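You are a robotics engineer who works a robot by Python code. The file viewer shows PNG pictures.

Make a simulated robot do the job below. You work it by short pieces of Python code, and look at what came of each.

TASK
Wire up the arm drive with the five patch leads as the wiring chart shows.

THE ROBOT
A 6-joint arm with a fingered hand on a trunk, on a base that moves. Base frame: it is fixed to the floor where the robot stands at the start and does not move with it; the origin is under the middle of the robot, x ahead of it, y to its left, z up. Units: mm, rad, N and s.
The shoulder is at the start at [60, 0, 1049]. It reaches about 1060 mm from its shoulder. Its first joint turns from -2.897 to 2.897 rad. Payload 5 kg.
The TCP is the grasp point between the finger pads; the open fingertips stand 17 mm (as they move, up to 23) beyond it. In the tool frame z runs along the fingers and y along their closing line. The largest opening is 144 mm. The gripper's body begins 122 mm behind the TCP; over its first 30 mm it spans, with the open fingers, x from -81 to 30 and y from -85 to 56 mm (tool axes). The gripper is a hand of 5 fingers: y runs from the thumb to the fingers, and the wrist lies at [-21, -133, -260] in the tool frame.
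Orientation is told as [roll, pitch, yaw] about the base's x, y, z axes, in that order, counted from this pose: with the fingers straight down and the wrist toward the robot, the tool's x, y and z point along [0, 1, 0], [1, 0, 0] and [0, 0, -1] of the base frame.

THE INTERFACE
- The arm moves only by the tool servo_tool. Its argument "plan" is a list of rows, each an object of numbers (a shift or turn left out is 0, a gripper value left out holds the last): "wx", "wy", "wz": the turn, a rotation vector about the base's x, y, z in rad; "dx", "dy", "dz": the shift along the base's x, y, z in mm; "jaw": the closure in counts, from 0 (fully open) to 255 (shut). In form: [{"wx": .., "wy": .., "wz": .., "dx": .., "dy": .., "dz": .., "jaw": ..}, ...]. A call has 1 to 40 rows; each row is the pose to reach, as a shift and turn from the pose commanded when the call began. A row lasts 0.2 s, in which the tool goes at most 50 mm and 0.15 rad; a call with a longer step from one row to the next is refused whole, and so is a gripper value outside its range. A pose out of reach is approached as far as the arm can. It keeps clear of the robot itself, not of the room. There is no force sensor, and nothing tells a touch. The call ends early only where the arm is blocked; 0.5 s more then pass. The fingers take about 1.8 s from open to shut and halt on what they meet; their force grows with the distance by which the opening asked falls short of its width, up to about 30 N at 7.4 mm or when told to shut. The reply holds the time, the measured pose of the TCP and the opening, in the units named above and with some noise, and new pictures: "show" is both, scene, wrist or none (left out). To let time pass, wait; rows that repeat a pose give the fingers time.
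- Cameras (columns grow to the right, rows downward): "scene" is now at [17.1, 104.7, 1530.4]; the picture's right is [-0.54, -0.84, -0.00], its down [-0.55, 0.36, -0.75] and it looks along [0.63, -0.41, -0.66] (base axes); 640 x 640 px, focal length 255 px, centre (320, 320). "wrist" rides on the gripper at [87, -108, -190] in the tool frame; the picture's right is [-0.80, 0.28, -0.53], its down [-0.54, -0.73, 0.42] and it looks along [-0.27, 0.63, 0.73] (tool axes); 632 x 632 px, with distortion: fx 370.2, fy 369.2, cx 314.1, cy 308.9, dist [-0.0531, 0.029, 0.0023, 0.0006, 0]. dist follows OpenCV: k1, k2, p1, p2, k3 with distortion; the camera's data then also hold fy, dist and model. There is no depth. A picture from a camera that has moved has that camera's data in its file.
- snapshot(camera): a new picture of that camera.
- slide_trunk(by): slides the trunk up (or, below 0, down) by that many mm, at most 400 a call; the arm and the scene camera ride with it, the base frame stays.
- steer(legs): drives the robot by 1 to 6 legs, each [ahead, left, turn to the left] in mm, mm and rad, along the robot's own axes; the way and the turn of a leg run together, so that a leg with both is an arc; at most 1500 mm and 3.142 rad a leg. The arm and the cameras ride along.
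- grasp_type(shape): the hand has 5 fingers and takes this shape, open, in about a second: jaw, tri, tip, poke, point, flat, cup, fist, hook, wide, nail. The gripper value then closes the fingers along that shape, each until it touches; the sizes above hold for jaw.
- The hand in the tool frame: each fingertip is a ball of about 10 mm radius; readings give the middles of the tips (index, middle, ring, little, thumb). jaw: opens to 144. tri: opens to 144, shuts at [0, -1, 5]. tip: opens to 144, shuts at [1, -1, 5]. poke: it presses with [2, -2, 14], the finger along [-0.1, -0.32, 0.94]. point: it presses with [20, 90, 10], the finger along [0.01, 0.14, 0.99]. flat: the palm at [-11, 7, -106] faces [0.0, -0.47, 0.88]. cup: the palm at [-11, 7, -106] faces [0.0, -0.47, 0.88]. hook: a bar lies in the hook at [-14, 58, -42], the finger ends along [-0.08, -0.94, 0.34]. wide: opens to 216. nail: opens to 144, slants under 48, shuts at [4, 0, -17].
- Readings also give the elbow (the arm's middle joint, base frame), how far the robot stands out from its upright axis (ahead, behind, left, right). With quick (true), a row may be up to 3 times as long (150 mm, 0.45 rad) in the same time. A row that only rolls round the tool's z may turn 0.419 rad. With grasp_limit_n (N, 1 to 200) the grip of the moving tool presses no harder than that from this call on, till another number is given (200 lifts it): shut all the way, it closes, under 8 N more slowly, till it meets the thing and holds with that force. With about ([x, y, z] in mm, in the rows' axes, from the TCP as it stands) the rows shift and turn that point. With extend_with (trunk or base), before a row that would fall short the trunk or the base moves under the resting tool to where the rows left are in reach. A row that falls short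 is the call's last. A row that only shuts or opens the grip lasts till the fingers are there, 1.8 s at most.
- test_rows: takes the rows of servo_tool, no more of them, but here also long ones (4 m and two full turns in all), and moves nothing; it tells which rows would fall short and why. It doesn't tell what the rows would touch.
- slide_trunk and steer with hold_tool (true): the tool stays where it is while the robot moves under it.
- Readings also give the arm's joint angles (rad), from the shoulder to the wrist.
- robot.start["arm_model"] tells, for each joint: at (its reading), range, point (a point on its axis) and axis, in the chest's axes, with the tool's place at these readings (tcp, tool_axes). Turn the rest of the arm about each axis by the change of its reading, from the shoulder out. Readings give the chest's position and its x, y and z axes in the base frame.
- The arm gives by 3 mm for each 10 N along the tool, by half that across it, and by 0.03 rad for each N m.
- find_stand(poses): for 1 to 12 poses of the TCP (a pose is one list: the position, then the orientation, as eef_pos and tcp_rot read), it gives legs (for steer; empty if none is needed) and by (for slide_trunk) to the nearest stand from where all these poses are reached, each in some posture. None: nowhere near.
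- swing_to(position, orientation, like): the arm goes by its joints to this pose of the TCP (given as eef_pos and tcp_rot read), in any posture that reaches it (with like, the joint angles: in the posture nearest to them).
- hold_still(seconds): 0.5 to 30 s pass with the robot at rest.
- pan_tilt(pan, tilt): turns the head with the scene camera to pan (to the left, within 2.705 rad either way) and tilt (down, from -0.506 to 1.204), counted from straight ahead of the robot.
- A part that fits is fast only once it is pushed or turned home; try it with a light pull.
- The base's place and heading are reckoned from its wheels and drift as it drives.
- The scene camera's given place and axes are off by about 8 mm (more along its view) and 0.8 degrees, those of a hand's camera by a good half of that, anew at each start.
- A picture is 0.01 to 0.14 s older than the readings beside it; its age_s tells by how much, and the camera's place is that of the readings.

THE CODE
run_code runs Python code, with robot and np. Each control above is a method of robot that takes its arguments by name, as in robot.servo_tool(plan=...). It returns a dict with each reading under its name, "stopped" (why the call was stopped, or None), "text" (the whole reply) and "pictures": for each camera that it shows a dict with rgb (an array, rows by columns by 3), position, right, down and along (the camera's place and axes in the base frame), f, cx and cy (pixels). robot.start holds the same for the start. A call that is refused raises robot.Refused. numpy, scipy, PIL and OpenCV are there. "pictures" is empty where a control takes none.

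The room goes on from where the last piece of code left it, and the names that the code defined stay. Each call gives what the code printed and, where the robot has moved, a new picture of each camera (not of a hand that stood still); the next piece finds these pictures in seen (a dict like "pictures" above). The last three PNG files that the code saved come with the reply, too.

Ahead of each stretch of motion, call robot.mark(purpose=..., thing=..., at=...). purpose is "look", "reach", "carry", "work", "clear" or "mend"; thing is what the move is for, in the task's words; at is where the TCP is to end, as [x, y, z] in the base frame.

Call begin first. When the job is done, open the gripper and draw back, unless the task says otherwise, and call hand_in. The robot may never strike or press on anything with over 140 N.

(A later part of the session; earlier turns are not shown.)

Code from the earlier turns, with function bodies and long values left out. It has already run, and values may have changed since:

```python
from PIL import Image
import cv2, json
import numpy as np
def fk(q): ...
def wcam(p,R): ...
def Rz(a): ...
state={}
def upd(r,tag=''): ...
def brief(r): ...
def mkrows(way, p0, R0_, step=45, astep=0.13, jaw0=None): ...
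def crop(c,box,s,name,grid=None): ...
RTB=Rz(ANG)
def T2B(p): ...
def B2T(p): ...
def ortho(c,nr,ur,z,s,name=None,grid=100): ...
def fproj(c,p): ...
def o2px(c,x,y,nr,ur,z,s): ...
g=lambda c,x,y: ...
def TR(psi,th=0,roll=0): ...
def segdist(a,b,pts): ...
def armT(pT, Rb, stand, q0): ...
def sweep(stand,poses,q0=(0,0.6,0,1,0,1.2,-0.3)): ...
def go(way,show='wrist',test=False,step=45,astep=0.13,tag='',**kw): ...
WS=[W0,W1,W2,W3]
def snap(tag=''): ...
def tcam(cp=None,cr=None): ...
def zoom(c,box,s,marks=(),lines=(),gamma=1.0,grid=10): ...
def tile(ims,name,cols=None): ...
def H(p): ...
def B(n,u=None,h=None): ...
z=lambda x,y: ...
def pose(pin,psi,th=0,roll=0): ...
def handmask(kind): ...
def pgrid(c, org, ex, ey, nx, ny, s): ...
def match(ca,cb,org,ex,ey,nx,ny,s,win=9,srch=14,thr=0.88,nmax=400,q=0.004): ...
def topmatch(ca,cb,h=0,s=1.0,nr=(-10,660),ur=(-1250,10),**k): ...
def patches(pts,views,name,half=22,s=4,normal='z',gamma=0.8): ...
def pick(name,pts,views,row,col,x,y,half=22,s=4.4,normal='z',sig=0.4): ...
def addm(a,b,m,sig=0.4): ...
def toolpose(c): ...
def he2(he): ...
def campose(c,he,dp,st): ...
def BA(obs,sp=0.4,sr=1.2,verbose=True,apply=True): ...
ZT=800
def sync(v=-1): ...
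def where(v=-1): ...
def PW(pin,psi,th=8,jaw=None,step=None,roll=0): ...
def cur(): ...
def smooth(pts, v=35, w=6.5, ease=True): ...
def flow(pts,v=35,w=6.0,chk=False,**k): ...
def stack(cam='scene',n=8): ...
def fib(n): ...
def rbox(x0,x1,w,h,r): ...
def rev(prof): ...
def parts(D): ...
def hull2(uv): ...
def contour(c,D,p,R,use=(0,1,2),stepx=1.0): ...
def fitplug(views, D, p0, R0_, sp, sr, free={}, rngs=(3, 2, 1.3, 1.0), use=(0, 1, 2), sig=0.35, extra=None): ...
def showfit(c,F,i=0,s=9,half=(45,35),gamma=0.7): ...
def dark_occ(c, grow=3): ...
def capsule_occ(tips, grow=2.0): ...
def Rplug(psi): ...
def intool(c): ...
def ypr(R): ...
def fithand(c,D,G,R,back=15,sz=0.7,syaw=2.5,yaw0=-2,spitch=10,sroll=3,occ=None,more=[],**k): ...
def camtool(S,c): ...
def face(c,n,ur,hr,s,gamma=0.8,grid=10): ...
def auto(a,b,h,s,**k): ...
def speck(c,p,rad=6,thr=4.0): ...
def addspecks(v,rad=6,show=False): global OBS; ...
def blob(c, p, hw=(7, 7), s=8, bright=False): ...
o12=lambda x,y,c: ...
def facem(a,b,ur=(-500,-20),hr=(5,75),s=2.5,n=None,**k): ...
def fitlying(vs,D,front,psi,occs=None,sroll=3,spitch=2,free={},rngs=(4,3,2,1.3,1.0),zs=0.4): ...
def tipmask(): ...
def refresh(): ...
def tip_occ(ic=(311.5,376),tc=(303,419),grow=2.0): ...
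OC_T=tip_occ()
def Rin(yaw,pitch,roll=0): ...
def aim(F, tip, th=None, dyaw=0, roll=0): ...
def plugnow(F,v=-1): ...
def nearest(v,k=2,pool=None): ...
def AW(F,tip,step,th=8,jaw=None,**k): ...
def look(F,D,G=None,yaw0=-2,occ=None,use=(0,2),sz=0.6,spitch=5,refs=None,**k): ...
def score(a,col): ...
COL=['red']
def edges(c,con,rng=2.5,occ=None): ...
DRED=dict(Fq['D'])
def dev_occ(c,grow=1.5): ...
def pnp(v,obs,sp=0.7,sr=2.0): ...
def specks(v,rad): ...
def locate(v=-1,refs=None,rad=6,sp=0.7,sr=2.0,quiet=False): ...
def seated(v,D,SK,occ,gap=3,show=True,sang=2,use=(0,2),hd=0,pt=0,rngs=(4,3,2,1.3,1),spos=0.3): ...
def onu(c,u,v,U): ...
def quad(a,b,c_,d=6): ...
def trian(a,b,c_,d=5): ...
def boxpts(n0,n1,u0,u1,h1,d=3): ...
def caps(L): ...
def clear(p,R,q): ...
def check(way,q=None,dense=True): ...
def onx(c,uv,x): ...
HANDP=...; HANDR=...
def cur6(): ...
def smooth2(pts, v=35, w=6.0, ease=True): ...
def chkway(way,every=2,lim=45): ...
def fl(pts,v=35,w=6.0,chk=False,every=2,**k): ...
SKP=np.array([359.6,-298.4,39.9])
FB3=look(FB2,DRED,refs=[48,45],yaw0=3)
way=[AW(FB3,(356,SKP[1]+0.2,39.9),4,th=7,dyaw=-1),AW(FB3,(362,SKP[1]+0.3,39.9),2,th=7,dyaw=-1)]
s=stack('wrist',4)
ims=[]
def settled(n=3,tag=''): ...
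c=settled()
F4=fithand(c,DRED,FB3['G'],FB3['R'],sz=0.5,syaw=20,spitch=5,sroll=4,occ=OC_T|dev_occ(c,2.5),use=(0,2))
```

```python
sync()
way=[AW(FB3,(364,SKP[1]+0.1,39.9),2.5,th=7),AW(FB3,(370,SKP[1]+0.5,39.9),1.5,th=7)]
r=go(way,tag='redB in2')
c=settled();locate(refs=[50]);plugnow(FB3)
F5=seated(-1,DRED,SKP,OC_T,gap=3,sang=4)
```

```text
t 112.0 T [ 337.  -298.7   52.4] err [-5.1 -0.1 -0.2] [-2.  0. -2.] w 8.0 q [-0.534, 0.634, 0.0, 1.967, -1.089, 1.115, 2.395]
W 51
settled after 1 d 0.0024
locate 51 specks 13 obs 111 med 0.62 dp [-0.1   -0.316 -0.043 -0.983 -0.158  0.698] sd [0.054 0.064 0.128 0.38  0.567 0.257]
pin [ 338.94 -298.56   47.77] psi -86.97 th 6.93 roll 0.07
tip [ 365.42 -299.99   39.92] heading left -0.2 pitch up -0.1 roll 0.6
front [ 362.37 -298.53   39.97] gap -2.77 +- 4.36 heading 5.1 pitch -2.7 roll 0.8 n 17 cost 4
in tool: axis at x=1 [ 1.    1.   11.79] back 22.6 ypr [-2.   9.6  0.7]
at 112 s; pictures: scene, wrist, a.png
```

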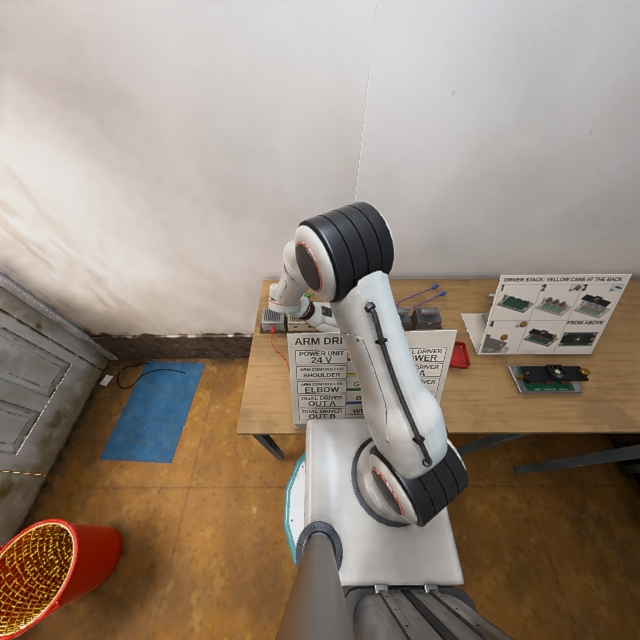

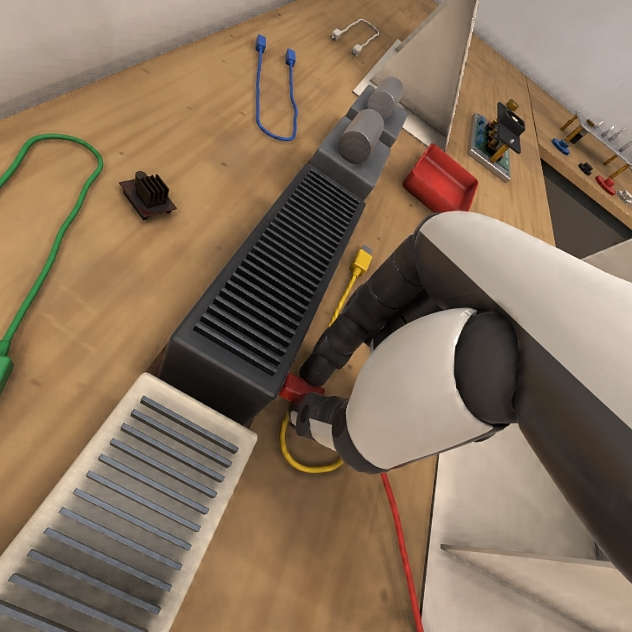

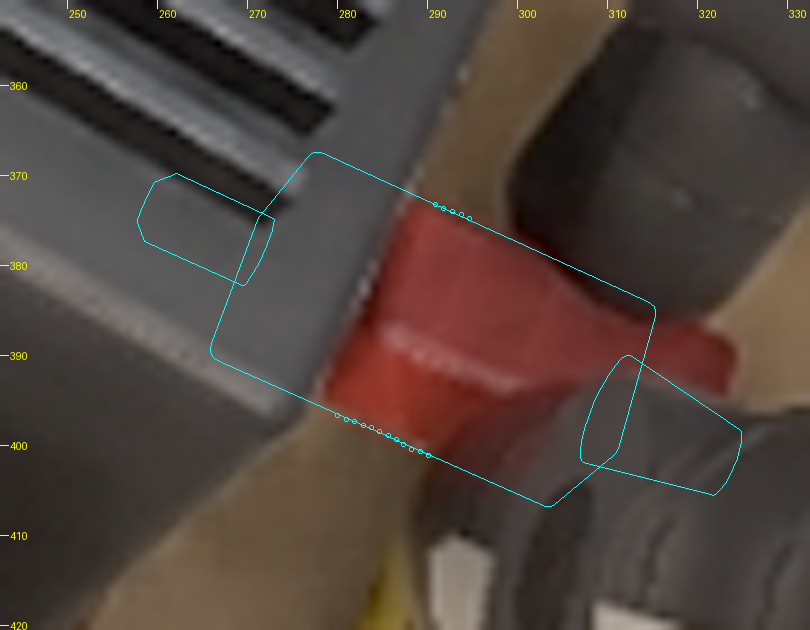

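```python
def rock(F,SKx,n,du=0.8,av=2.5,al=2.0,th=7,dyaw=0,seq='UDLRUD',hold=2):
    off=dict(U=(0,av),D=(0,-av),L=(al,0),R=(-al,0),C=(0,0));way=[]
    for ch in seq:
        a,b=off[ch];way+=[AW(F,(n,SKx[1]+du+a,SKx[2]+b),50,th=th,dyaw=dyaw)]*hold
    way.append(AW(F,(n,SKx[1]+du,SKx[2]),50,th=th,dyaw=dyaw));return way
r=go(rock(FB3,SKP,370.5,du=1.2,seq='LUDRLUD'),tag='redB rock')
c=settled();locate(refs=[50]);plugnow(FB3)
zoom(c,(255,345,345,435),9).save('b.png')
F5=seated(-1,DRED,SKP,tip_occ((311.5,374),(305,417),1.0),gap=2,sang=4)
```

```text
t 115.2 T [ 339.2 -298.1   52.7] err [-3.4 -0.5  0.1] [-0. -1.  0.] w 8.8 q [-0.534, 0.639, 0.0, 1.96, -1.091, 1.114, 2.395]
W 52
settled after 1 d 0.0025
locate 52 specks 13 obs 112 med 0.52 dp [ 0.625  0.679  0.62  -0.539  0.032  2.657] sd [0.058 0.066 0.153 0.407 0.617 0.278]
pin [ 342.13 -296.61   47.35] psi -86.84 th 7.15 roll -0.03
tip [ 368.63 -297.96   39.6 ] heading left -0.1 pitch up 0.1 roll 0.7
front [ 359.96 -298.49   39.94] gap -0.36 +- 0.45 heading 1.1 pitch 0.1 roll -1.9 n 14 cost 2
in tool: axis at x=1 [ 1.    1.26 12.51] back 16.8 ypr [ 2.1  7.  -1.9]
at 115 s; pictures: scene, wrist, b.png, a.png
```

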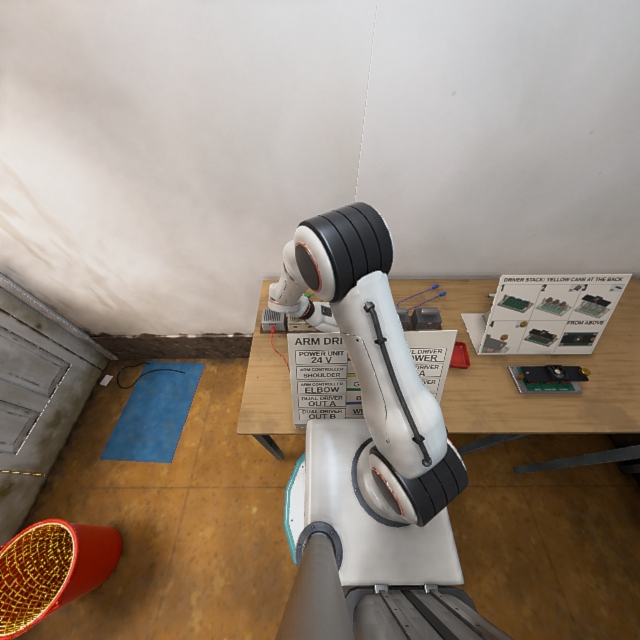

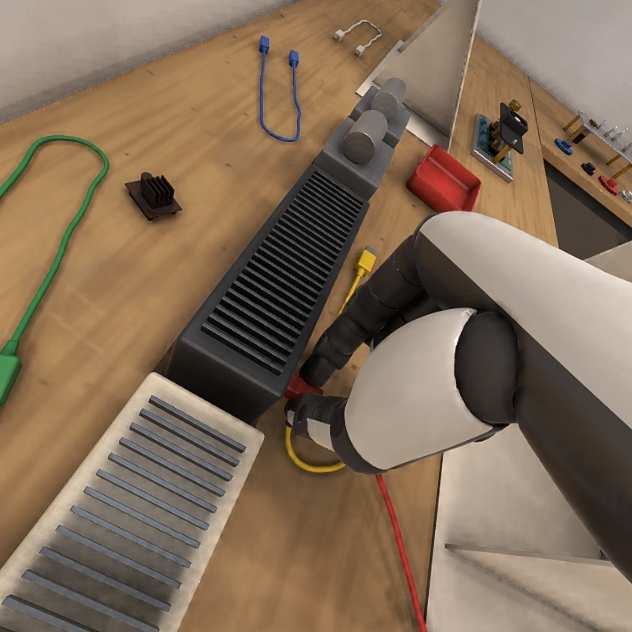

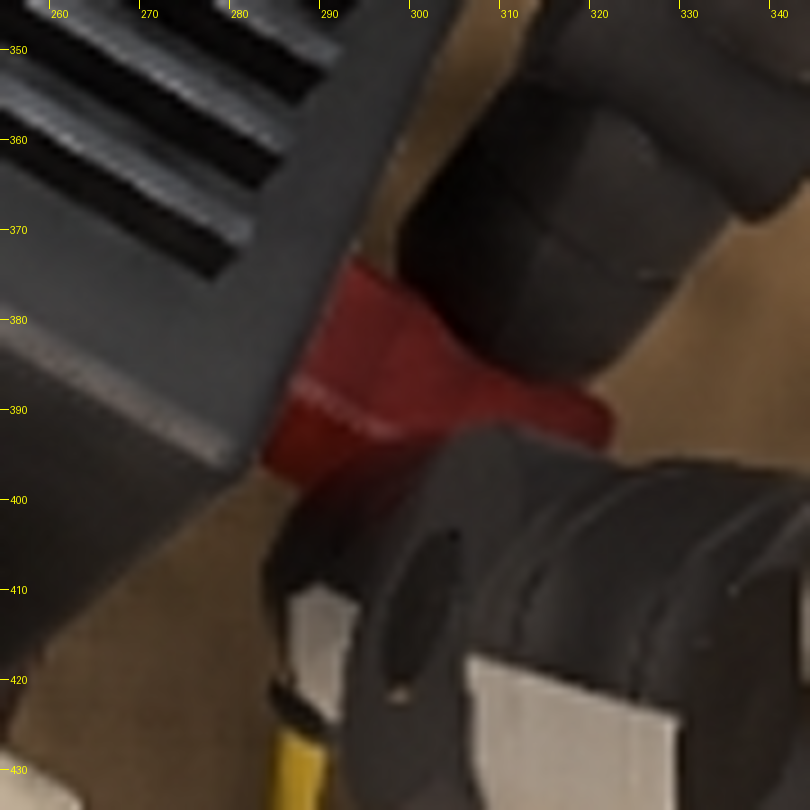

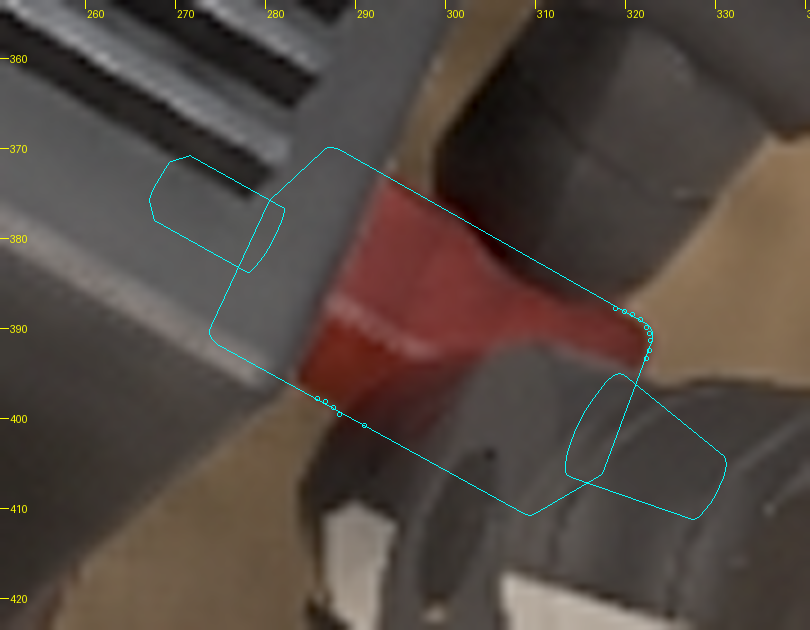

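```python
sync()
w=AW(FB3,(365.8,SKP[1]+0.3,39.7),1.5,th=7)
r=go([w,w],tag='redB pull')
c=settled();locate(refs=[52,50]);plugnow(FB3)
F5=seated(-1,DRED,SKP,tip_occ((310,374),(303,417),1.0),gap=0,sang=4)
print(np.c_[HANDP[::6],HANDR[::6],HANDP[5::6],HANDR[5::6]].round())
```

```text
t 116.2 T [ 339.6 -298.3   53.9] err [ 1.7 -0.8  1.5] [ 2. -0.  1.] w 8.1 q [-0.536, 0.634, 0.0, 1.967, -1.094, 1.108, 2.4]
W 53
settled after 1 d 0.0026
locate 53 specks 13 obs 212 med 0.35 dp [ 0.335  0.238  0.781 -0.022  0.171  1.157] sd [0.034 0.045 0.107 0.344 0.515 0.226]
pin [ 341.59 -296.98   47.46] psi -86.68 th 7.18 roll -0.06
tip [ 368.1  -298.26   39.72] heading left 0.1 pitch up 0.1 roll 0.8
front [ 359.88 -298.52   39.95] gap -0.28 +- 0.42 heading 0.9 pitch 0.2 roll -3.4 n 15 cost 2
in tool: axis at x=1 [ 1.    0.87 12.62] back 17.2 ypr [ 2.4  7.  -3.5]
[[   0.  -20.    4.   11.    2.  -36.  -22.   14.]
 [   2.  -36.  -22.   14.    0.  -55.  -62.   16.]
 [   0.  -55.  -62.   18.    0.  -62. -130.   31.]
 [   1.   19.    6.   10.    4.   28.  -15.   11.]
 [   4.   28.  -15.   11.   10.   40.  -42.   12.]
 [  10.   40.  -42.   12.   19.   42.  -92.   15.]
 [  -5.   28.  -48.   13.  -58.   16.  -58.   13.]
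 [ -10.    0.  -58.   12.  -54.  -15.  -76.   12.]
 [  15.   40. -105.   17.  -65.   38. -110.   17.]
 [   5.    0. -150.   32.  -52.    0. -150.   32.]
 [   5.  -55. -170.   32.  -52.  -55. -170.   32.]
 [ -21.  -60. -163.   45.  -21. -133. -260.   52.]
 [  87. -108. -190.   24.   87. -123. -205.   24.]
 [  87. -108. -190.    8.   20. -110. -225.    8.]]
at 116 s; pictures: scene, wrist, a.png
```

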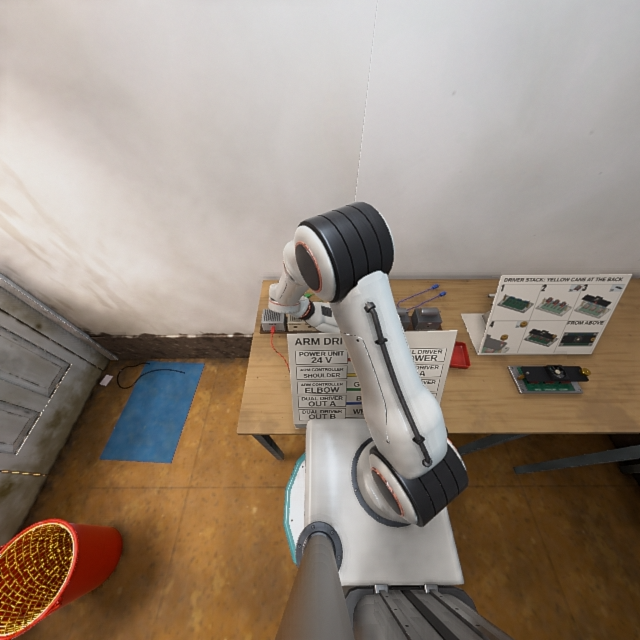

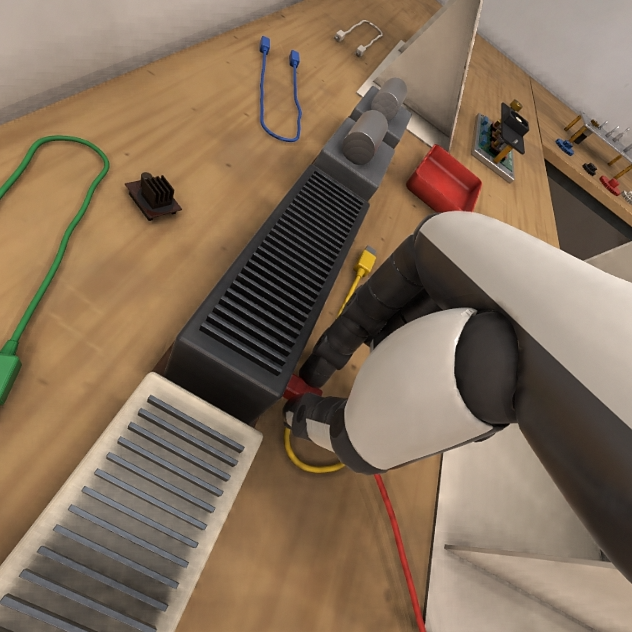

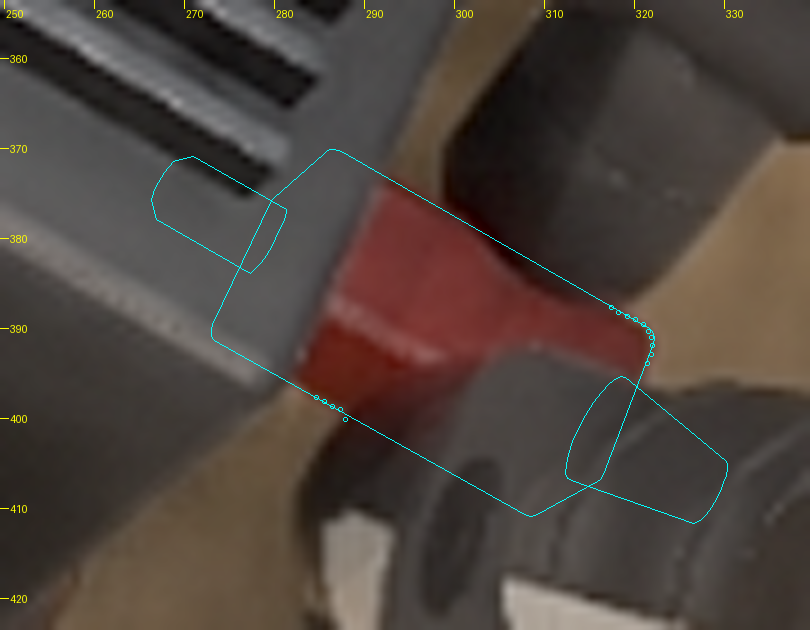

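```python
ims=[Image.fromarray(ortho(WS[v],(255,365),(-530,-420),ZT+9,5.5,grid=20)) for v in (3,11,45,46,48,53)]
tile(ims,'a.png',cols=3)
Image.fromarray(WS[45]['rgb']).save('b.png')
zoom(WS[44],(0,200,120,280),10).save('c.png')
```

```text
at 116 s; pictures: a.png, b.png, c.png
```

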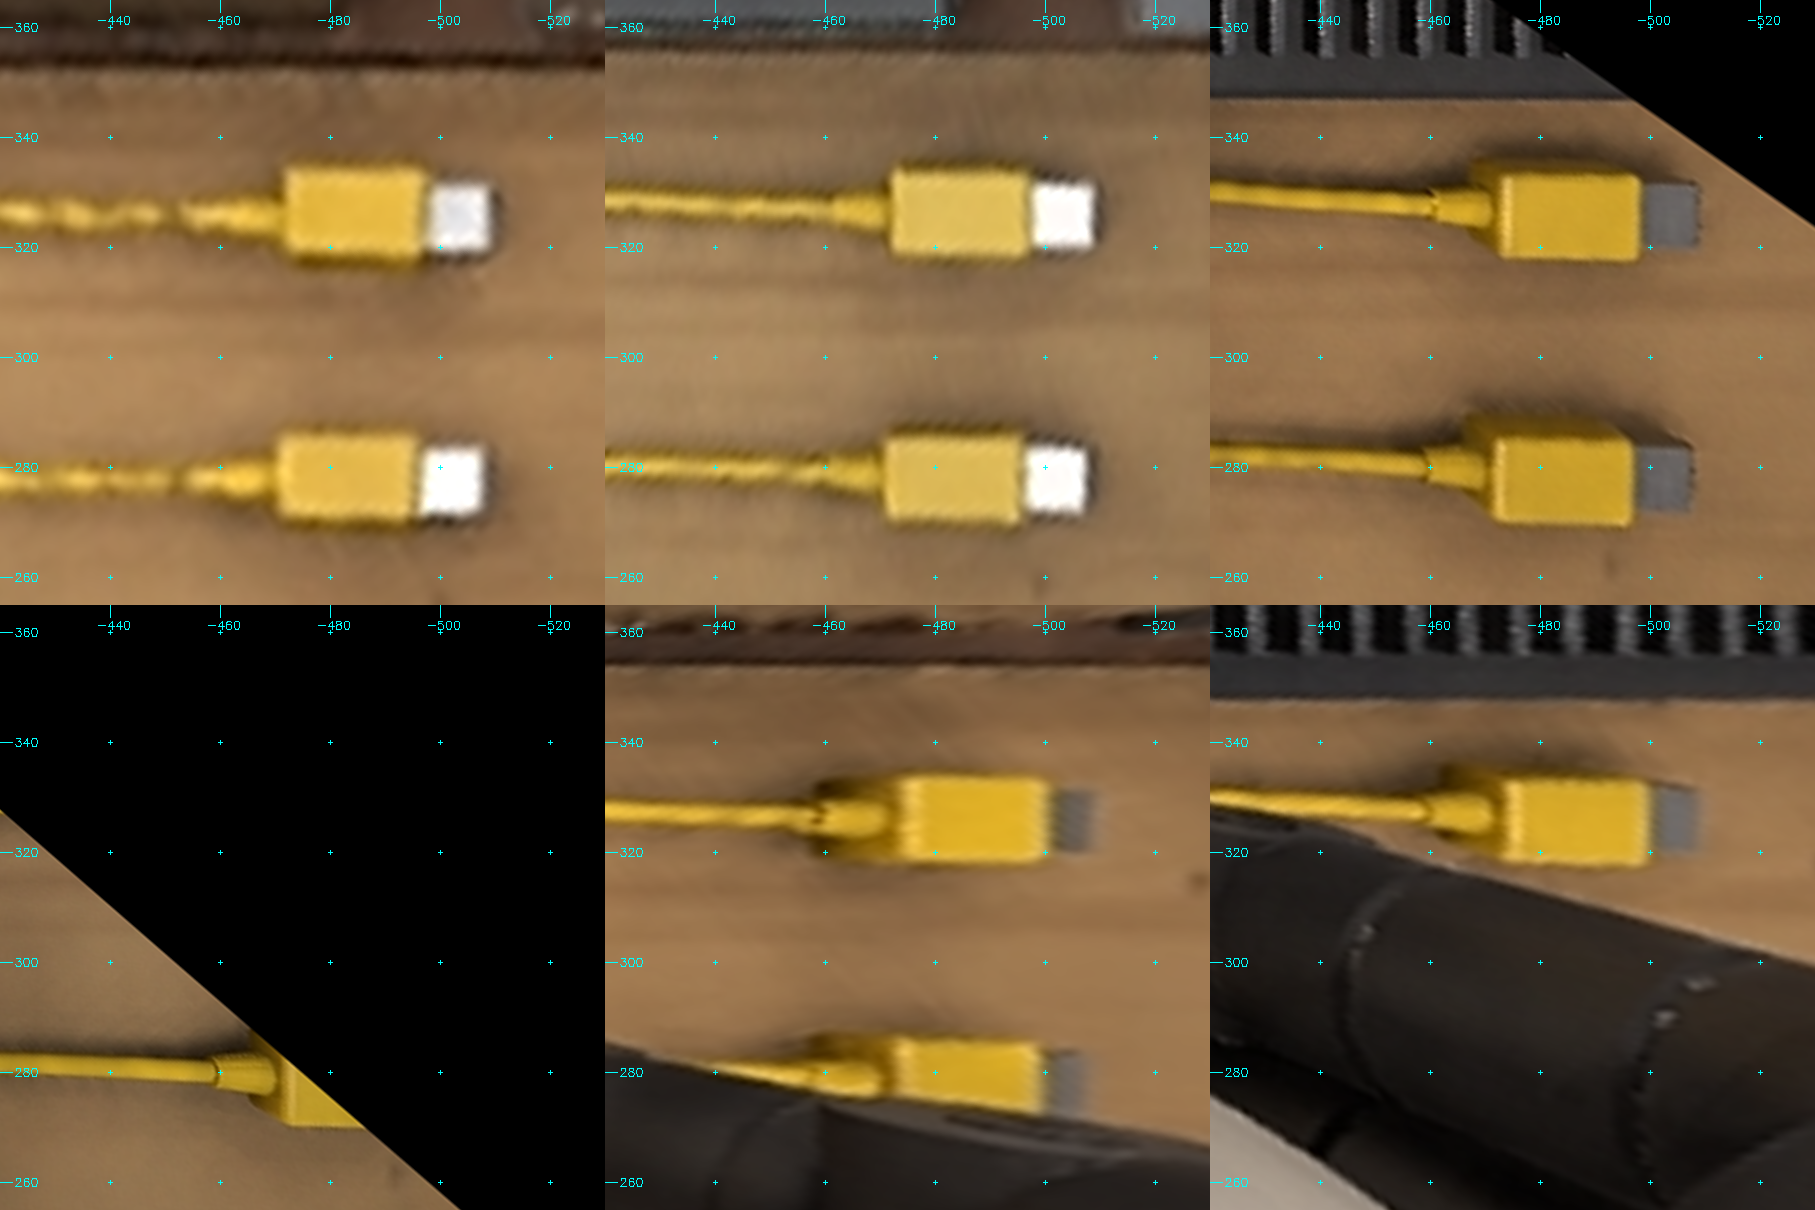

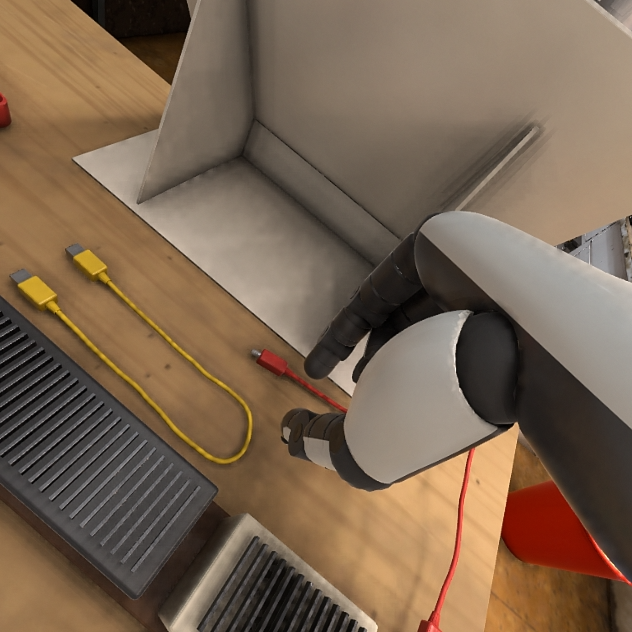

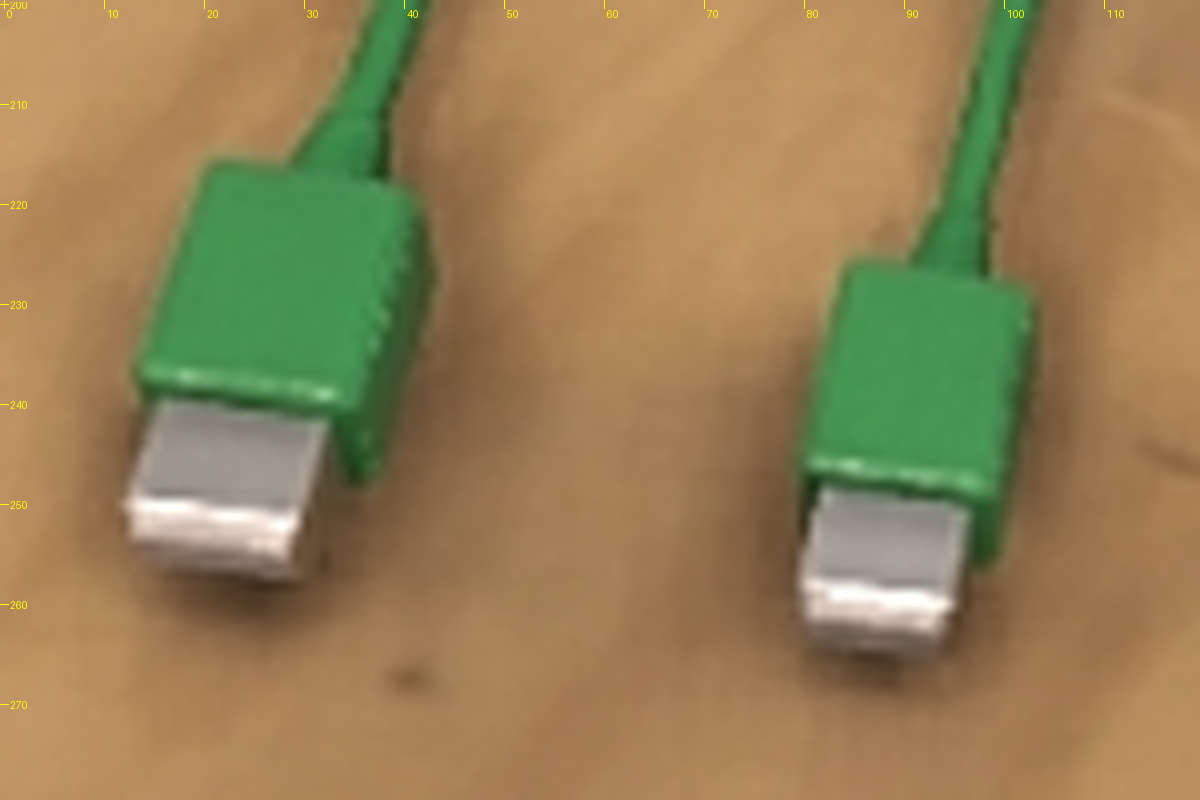

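```python
DY=dict(L=26,W=16,H=12.5,r=0.93,w=12,t=8,l=12.5,c=1,b0=8.4,b1=5.2,bl=9.7)
COL[0]='yellow'
Fy2=fitlying([45,48,44,11,12,53],DY,(325.7,-497.5),-180,free=dict(L=2,W=2,H=2,w=2,t=2,l=2),zs=1.5)
Fy1=fitlying([45,44,11,12],DY,(278,-496.2),-180,free=dict(L=2,W=2,H=2,w=2,t=2,l=2),zs=1.5)
tile([showfit(WS[v],Fy2,i,s=9) for i,v in enumerate([45,48,44,11,12,53])],'a.png',cols=3)
COL[0]='green'
Fg2=fitlying([44,12,13,36,3],DY,(506,-215),14,free=dict(L=2,W=2,H=2,w=2,t=2,l=2),zs=1.5,rngs=(6,4,3,2,1.3,1))
tile([showfit(WS[v],Fg2,i,s=9) for i,v in enumerate([44,12,13,36,3])],'b.png',cols=3)
```

```text
front [ 325.64 -495.77    6.64] psi -181.9 pitch up 1.2 roll -1.2 cost 83/321 {'L': 24.51, 'W': 14.46, 'H': 11.73, 'w': 11.09, 't': 5.76, 'l': 13.4}
front [ 277.85 -495.21    5.79] psi -181.9 pitch up 0.6 roll 1.2 cost 36/181 {'L': 24.48, 'W': 13.61, 'H': 14.35, 'w': 11.09, 't': 7.41, 'l': 12.9}
front [ 495.74 -217.5     4.6 ] psi 21.5 pitch up 0.3 roll -0.3 cost 75/343 {'L': 24.87, 'W': 15.26, 'H': 11.81, 'w': 11.41, 't': 4.27, 'l': 12.16}
at 116 s; pictures: none, as the robot has not moved
```

View a.png

```text
The path a.png is not an absolute path, it should start with `/`. Maybe you meant /a.png?
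```

```python
import os
print(os.getcwd(),os.path.getsize('a.png'),os.path.getsize('b.png'))
tile([showfit(WS[v],Fy2,i,s=7,half=(35,30)) for i,v in enumerate([45,48,44,11,12,53])],'a.png',cols=3)
tile([showfit(WS[v],Fg2,i,s=7,half=(35,30)) for i,v in enumerate([44,12,13,36,3])],'b.png',cols=3)
```

```text
/workdir/runs/start0 1800134 1413955
at 116 s; pictures: a.png, b.png
```

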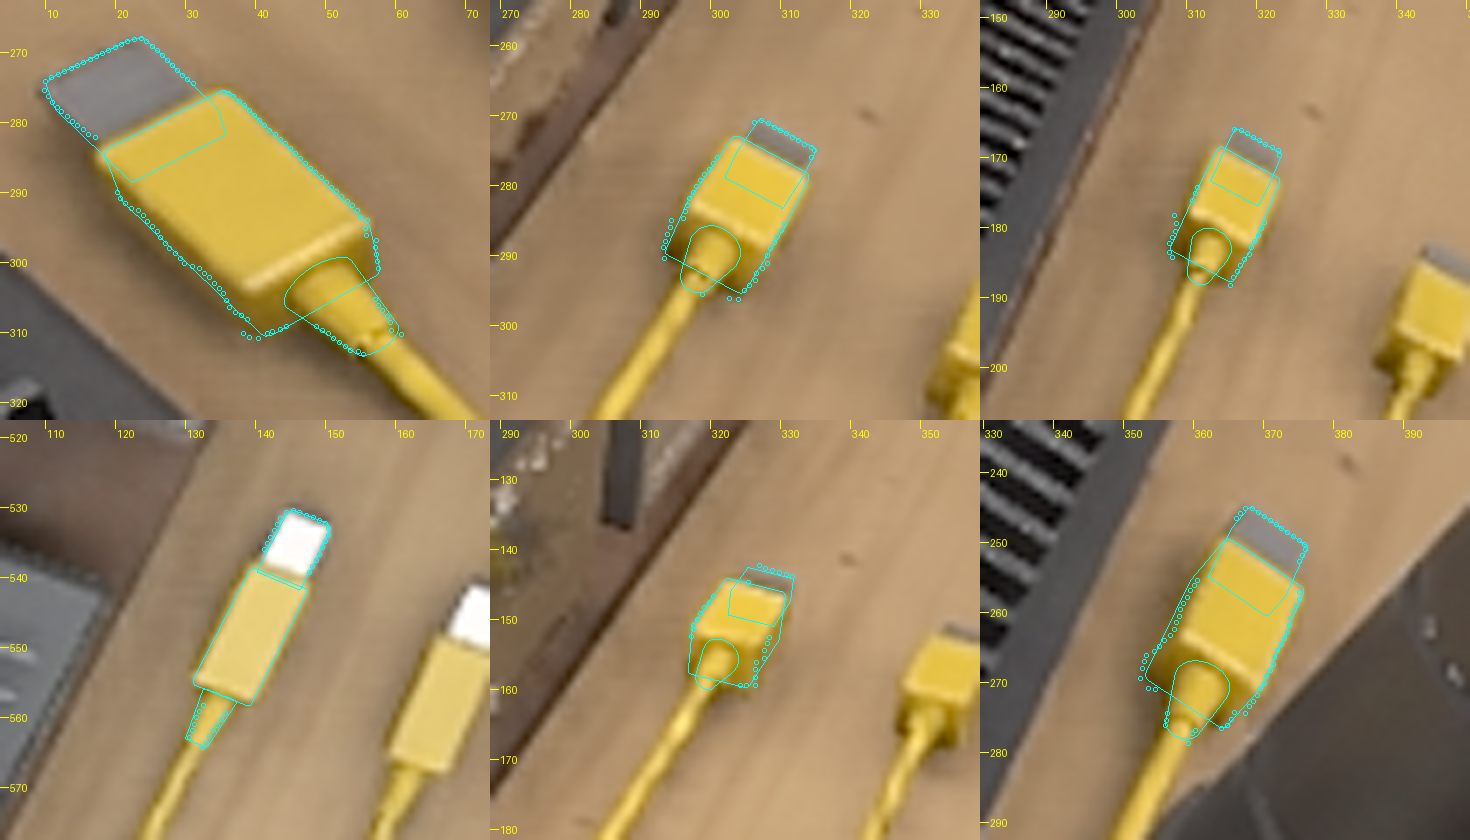

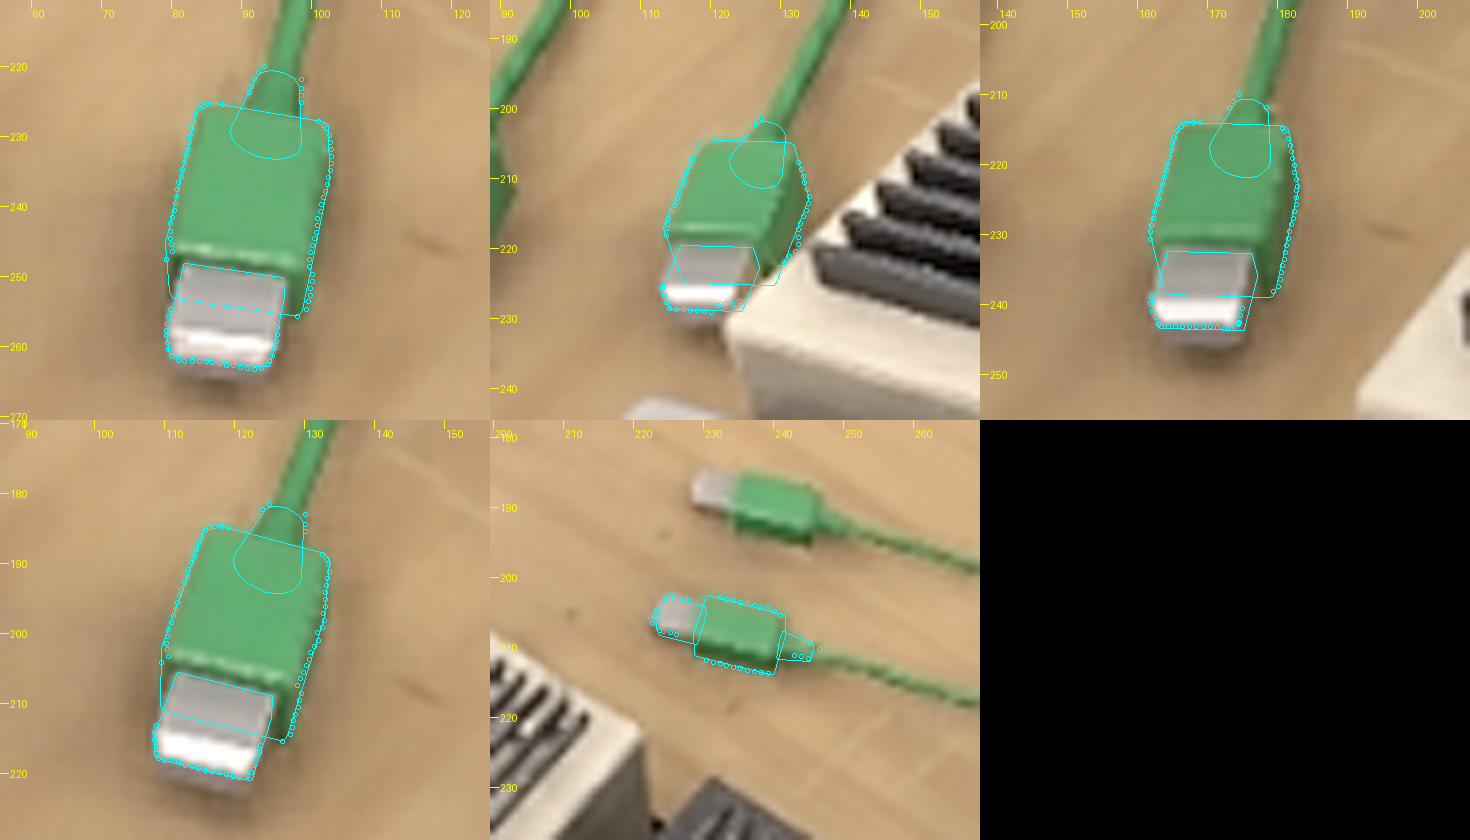

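```python
DY=dict(L=25,W=15.3,H=12,r=0.93,w=11.6,t=7.6,l=12.2,c=0.8,b0=8.4,b1=5.2,bl=9.7)
COL[0]='yellow'
Fy1=fitlying([45,44,11,12],DY,(278,-495.4),-182,zs=0.4);Fy2=fitlying([45,48,44,11,12,53],DY,(325.7,-495.8),-182,zs=0.4)
def pinfor(F,back=15.5,h=11.6,lat=0):
    x=(RTB.T@F['R'])[:2,0];x=x/np.linalg.norm(x);y=np.array([x[1],-x[0]]);a=F['front'][:2]-back*x+lat*y;return np.array([a[0],a[1],h])
g=pinfor(Fy1);print(g)
sync();a=cur6();print(np.round(a,1))
pts=[(a[0]-2,a[1],a[2]+22,a[3],8,0,208),(318,-345,92,-110,8,0,206),(285,-440,75,-160,8,0,206),(g[0],g[1],42,-182,8,0,206)]
fl(pts,chk=True)
check([PW(g,-182,8)],q=np.array([-0.1,0.6,0,2,-0.4,1.3,2.9]),dense=False)
```

```text
front [ 277.49 -496.42    4.64] psi -181.8 pitch up 0.2 roll -3.2 cost 54/195 {}
front [ 325.31 -497.43    5.15] psi -182.3 pitch up -0.4 roll -5.7 cost 105/315 {}
[ 277.967 -480.931   11.6  ]
[ 341.6 -297.    47.5  -86.7    7.2    0.1]
19 rows
0 [ 341. -297.   60.] [-0.54  0.6   0.    1.99 -1.1   1.12  2.4 ] err 0 {'units': '7(3)'}
2 [ 333. -306.   82.] [-0.53  0.55  0.    2.   -1.07  1.18  2.38] err 0 {'units': '20(3)'}
4 [ 321. -336.   91.] [-0.47  0.55  0.    1.96 -0.98  1.3   2.42] err 0 {'units': '31(0)'}
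6 [ 312. -360.   91.] [-0.41  0.57  0.    1.93 -0.92  1.38  2.47] err 0 {'units': '36(0)'}
8 [ 303. -383.   89.] [-0.34  0.59  0.    1.9  -0.86  1.44  2.52] err 0 {'units': '39(0)'}
10 [ 295. -405.   85.] [-0.27  0.61  0.    1.87 -0.79  1.48  2.58] err 0 {'units': '42(0)'}
12 [ 288. -427.   79.] [-0.19  0.64  0.    1.84 -0.73  1.52  2.64] err 0 {'units': '41(0)'}
14 [ 283. -448.   71.] [-0.11  0.68  0.    1.8  -0.67  1.54  2.7 ] err 0 {'units': '39(0)'}
16 [ 279. -470.   53.] [-0.02  0.73  0.    1.76 -0.6   1.54  2.78] err 0 {'units': '32(1)'}
18 [ 278. -481.   42.] [ 0.02  0.76  0.    1.74 -0.56  1.54  2.82] err 0 {'units': '27(1)'}
[ 278. -481.   12.] [ 0.02  0.83  0.    1.72 -0.54  1.48  2.84] err 0 {'units': '11(2)'}
at 116 s; pictures: none, as the robot has not moved
```

```python
def release(j=208,rows=3):
    state['jaw']=None;return [(state['pc'],state['Rc'],j,50)]*rows
robot.mark(purpose='clear',thing='red plug in the driver POWER socket',at=list(map(float,pose(pts[0][:3],*pts[0][3:6])[0])))
r=go(release(210,2),tag='redB open',show='none')
print(r['fingertips'])
robot.mark(purpose='reach',thing='yellow lead, first plug',at=list(map(float,pose(g,-182,8)[0])))
r=fl(pts,tag='yel1 pre')
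c=settled();locate(refs=[45,46,53])
Fy1=fitlying([len(WS)-1],DY,Fy1['front'],Fy1['psi'],occs=[tip_occ((316,367),(299,428))])
showfit(c,Fy1,0,s=9).save('a.png')
```

```text
t 117.9 T [ 339.8 -298.    53.8] err [-0.2  0.1  1.5] [-1.  1.  1.] w 23.9 q [-0.536, 0.634, 0.0, 1.967, -1.094, 1.108, 2.4]
[[0.0, 22.9, 5.7], [-12.4, -5.5, -70.3], [-36.6, -10.4, -79.4], [-52.2, -10.9, -88.5], [0.3, -23.8, 4.0]]
t 122.2 T [ 277.6 -478.6   47.9] err [0.7 0.5 1.1] [ 6.  4. -2.] w 25.6 q [0.019, 0.77, 0.0, 1.724, -0.559, 1.553, 2.808]
W 54
settled after 1 d 0.0060
locate 54 specks 3 obs 4 med 0.21 dp [ 0.841 -0.809  0.247 -0.666 -0.362  1.043] sd [0.26  0.157 0.477 1.801 1.976 1.385]
pin [ 278.82 -481.69   42.75] psi 178.02 th 7.87 roll 0.33
front [ 277.58 -497.13    4.43] psi -181.1 pitch up -0.7 roll 2.9 cost 6/76 {}
at 122 s; pictures: scene, wrist, a.png
```

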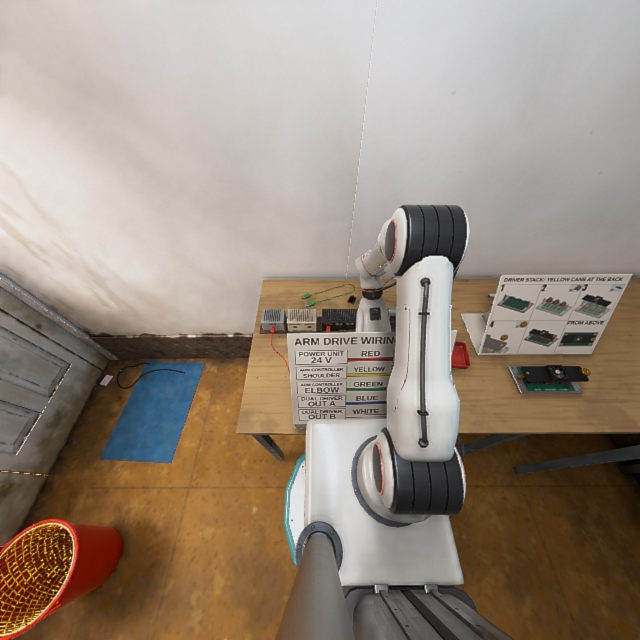

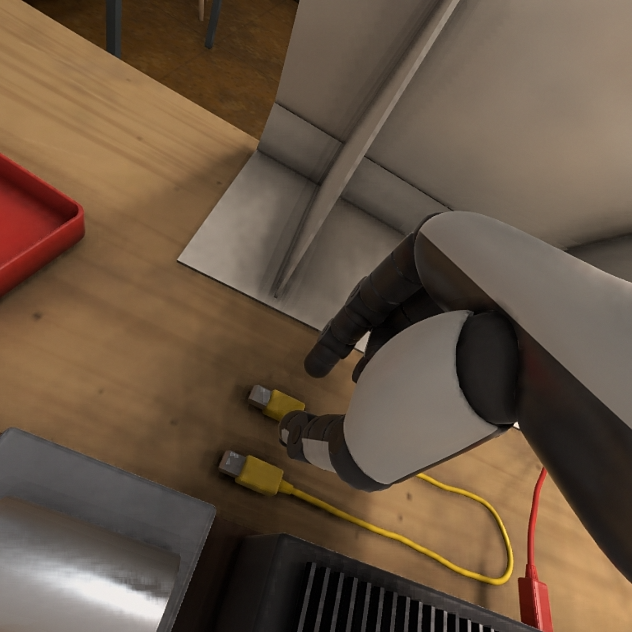

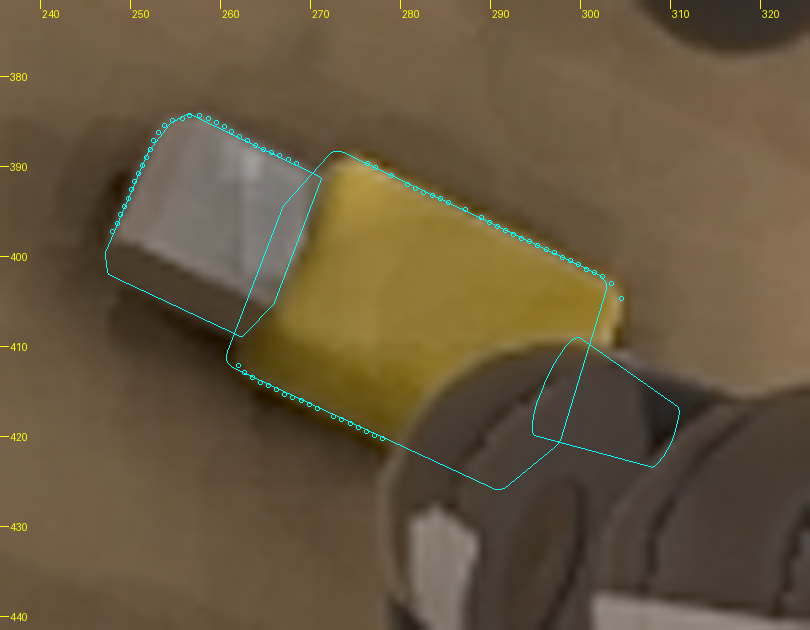

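```python
Fy2=fitlying([54,45],DY,(325.5,-497),-182,free=dict(L=2,W=2,H=1,w=2,t=1,l=2,bl=2),zs=0.4)
tile([showfit(WS[v],Fy2,i,s=8,half=(48,36)) for i,v in enumerate([54,45])],'a.png')
```

```text
front [ 325.08 -496.87    4.47] psi -182.9 pitch up -1.8 roll -1.8 cost 46/258 {'L': 24.67, 'W': 14.74, 'H': 12.03, 'w': 10.49, 't': 6.91, 'l': 13.65, 'bl': 9.45}
at 122 s; pictures: a.png
```

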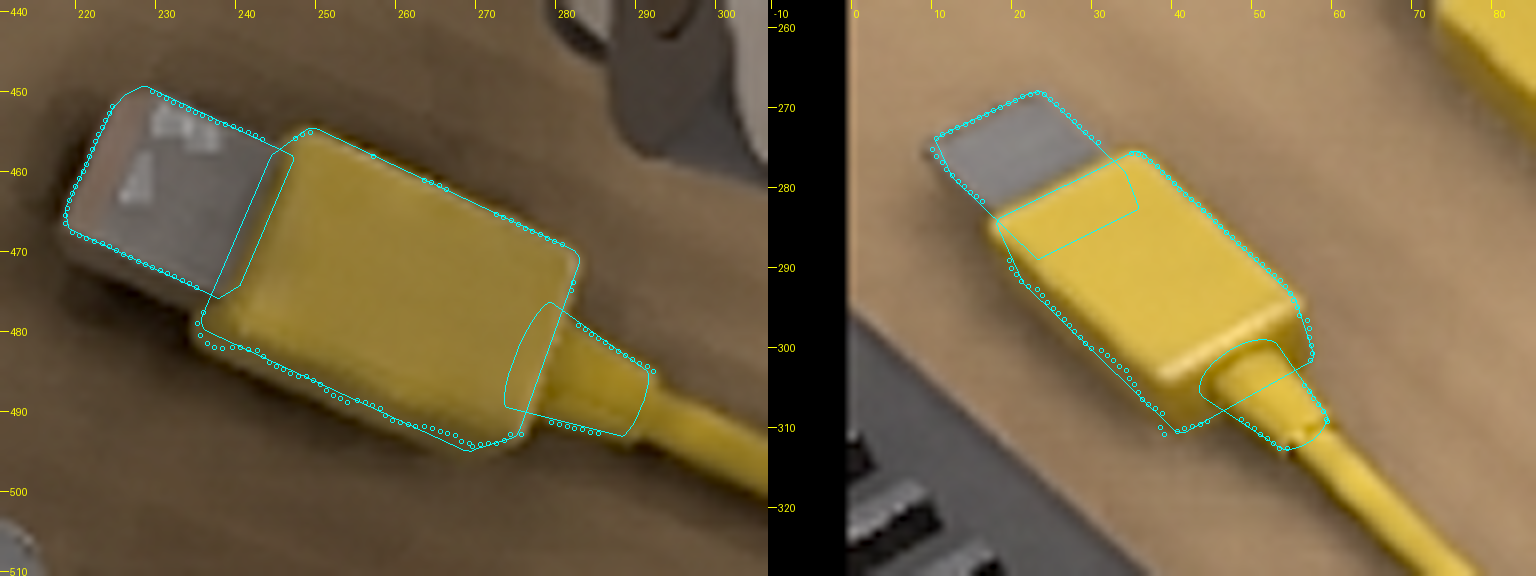

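```python
DY=dict(L=25,W=15.5,H=12.2,r=0.93,w=11.6,t=7.8,l=13,c=1.2,b0=8.2,b1=5.2,bl=9.6)
sync();g=pinfor(Fy1,15.8);print(g)
way=[PW((g[0],g[1],20),-181.5,8,step=14),PW(g,-181.5,8,step=5)]
r=go(way,tag='yel1 down',show='none')
state['jaw']=None;w=(state['pc'],state['Rc'],255)
r=go([w,w],tag='yel1 close',grasp_limit_n=25)
c=settled();locate(refs=[54,45,46])
def closedfit(D,F0,occ):
    Fl=fitlying([len(WS)-1],D,F0['front'],F0['psi'],occs=[occ]);c=WS[-1]
    Rt=c['tR'].T@Fl['R'];pt=c['tR'].T@(Fl['p']-c['tp']);G=pt-15*Rt[:,0];Fl.update(Rw=Fl['R'],pw=Fl['p'],R=Rt,p=pt,G=G,tip=pt+D['l']*Rt[:,0])
    print('G',G.round(2),'tip',Fl['tip'].round(2),'ypr',ypr(Rt).round(1));showfit(intool(c),Fl,0,s=9).save('a.png');return Fl
FY=closedfit(DY,Fy1,tip_occ((312,373),(302,419),1.5))
```

```text
[ 277.884 -481.33    11.6  ]
t 123.2 T [ 275.8 -478.6   17.3] err [-1.   1.3  0.9] [-0. -3.  1.] w 25.8 q [0.014, 0.822, 0.0, 1.723, -0.536, 1.477, 2.841]
t 124.1 T [ 274.6 -478.7   17.1] err [-2.2  1.4  0.7] [ 3. -1. -1.] w 5.8 q [0.014, 0.824, 0.0, 1.721, -0.538, 1.484, 2.838]
W 55
settled after 2 d 0.0057
locate 55 specks 4 obs 40 med 0.61 dp [-0.213 -0.657  0.175 -0.973 -1.102  0.457] sd [0.084 0.093 0.189 1.244 1.445 0.687]
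pin [ 276.4  -480.89   13.12] psi 178.52 th 7.90 roll -0.10
front [ 275.34 -496.46    4.5 ] psi -182.6 pitch up -0.5 roll 0.2 cost 9/71 {}
G [ 0.43 -0.62 13.48] tip [28.12 -0.08 17.59] ypr [1.1 8.4 0.1]
at 124 s; pictures: scene, wrist, a.png
```

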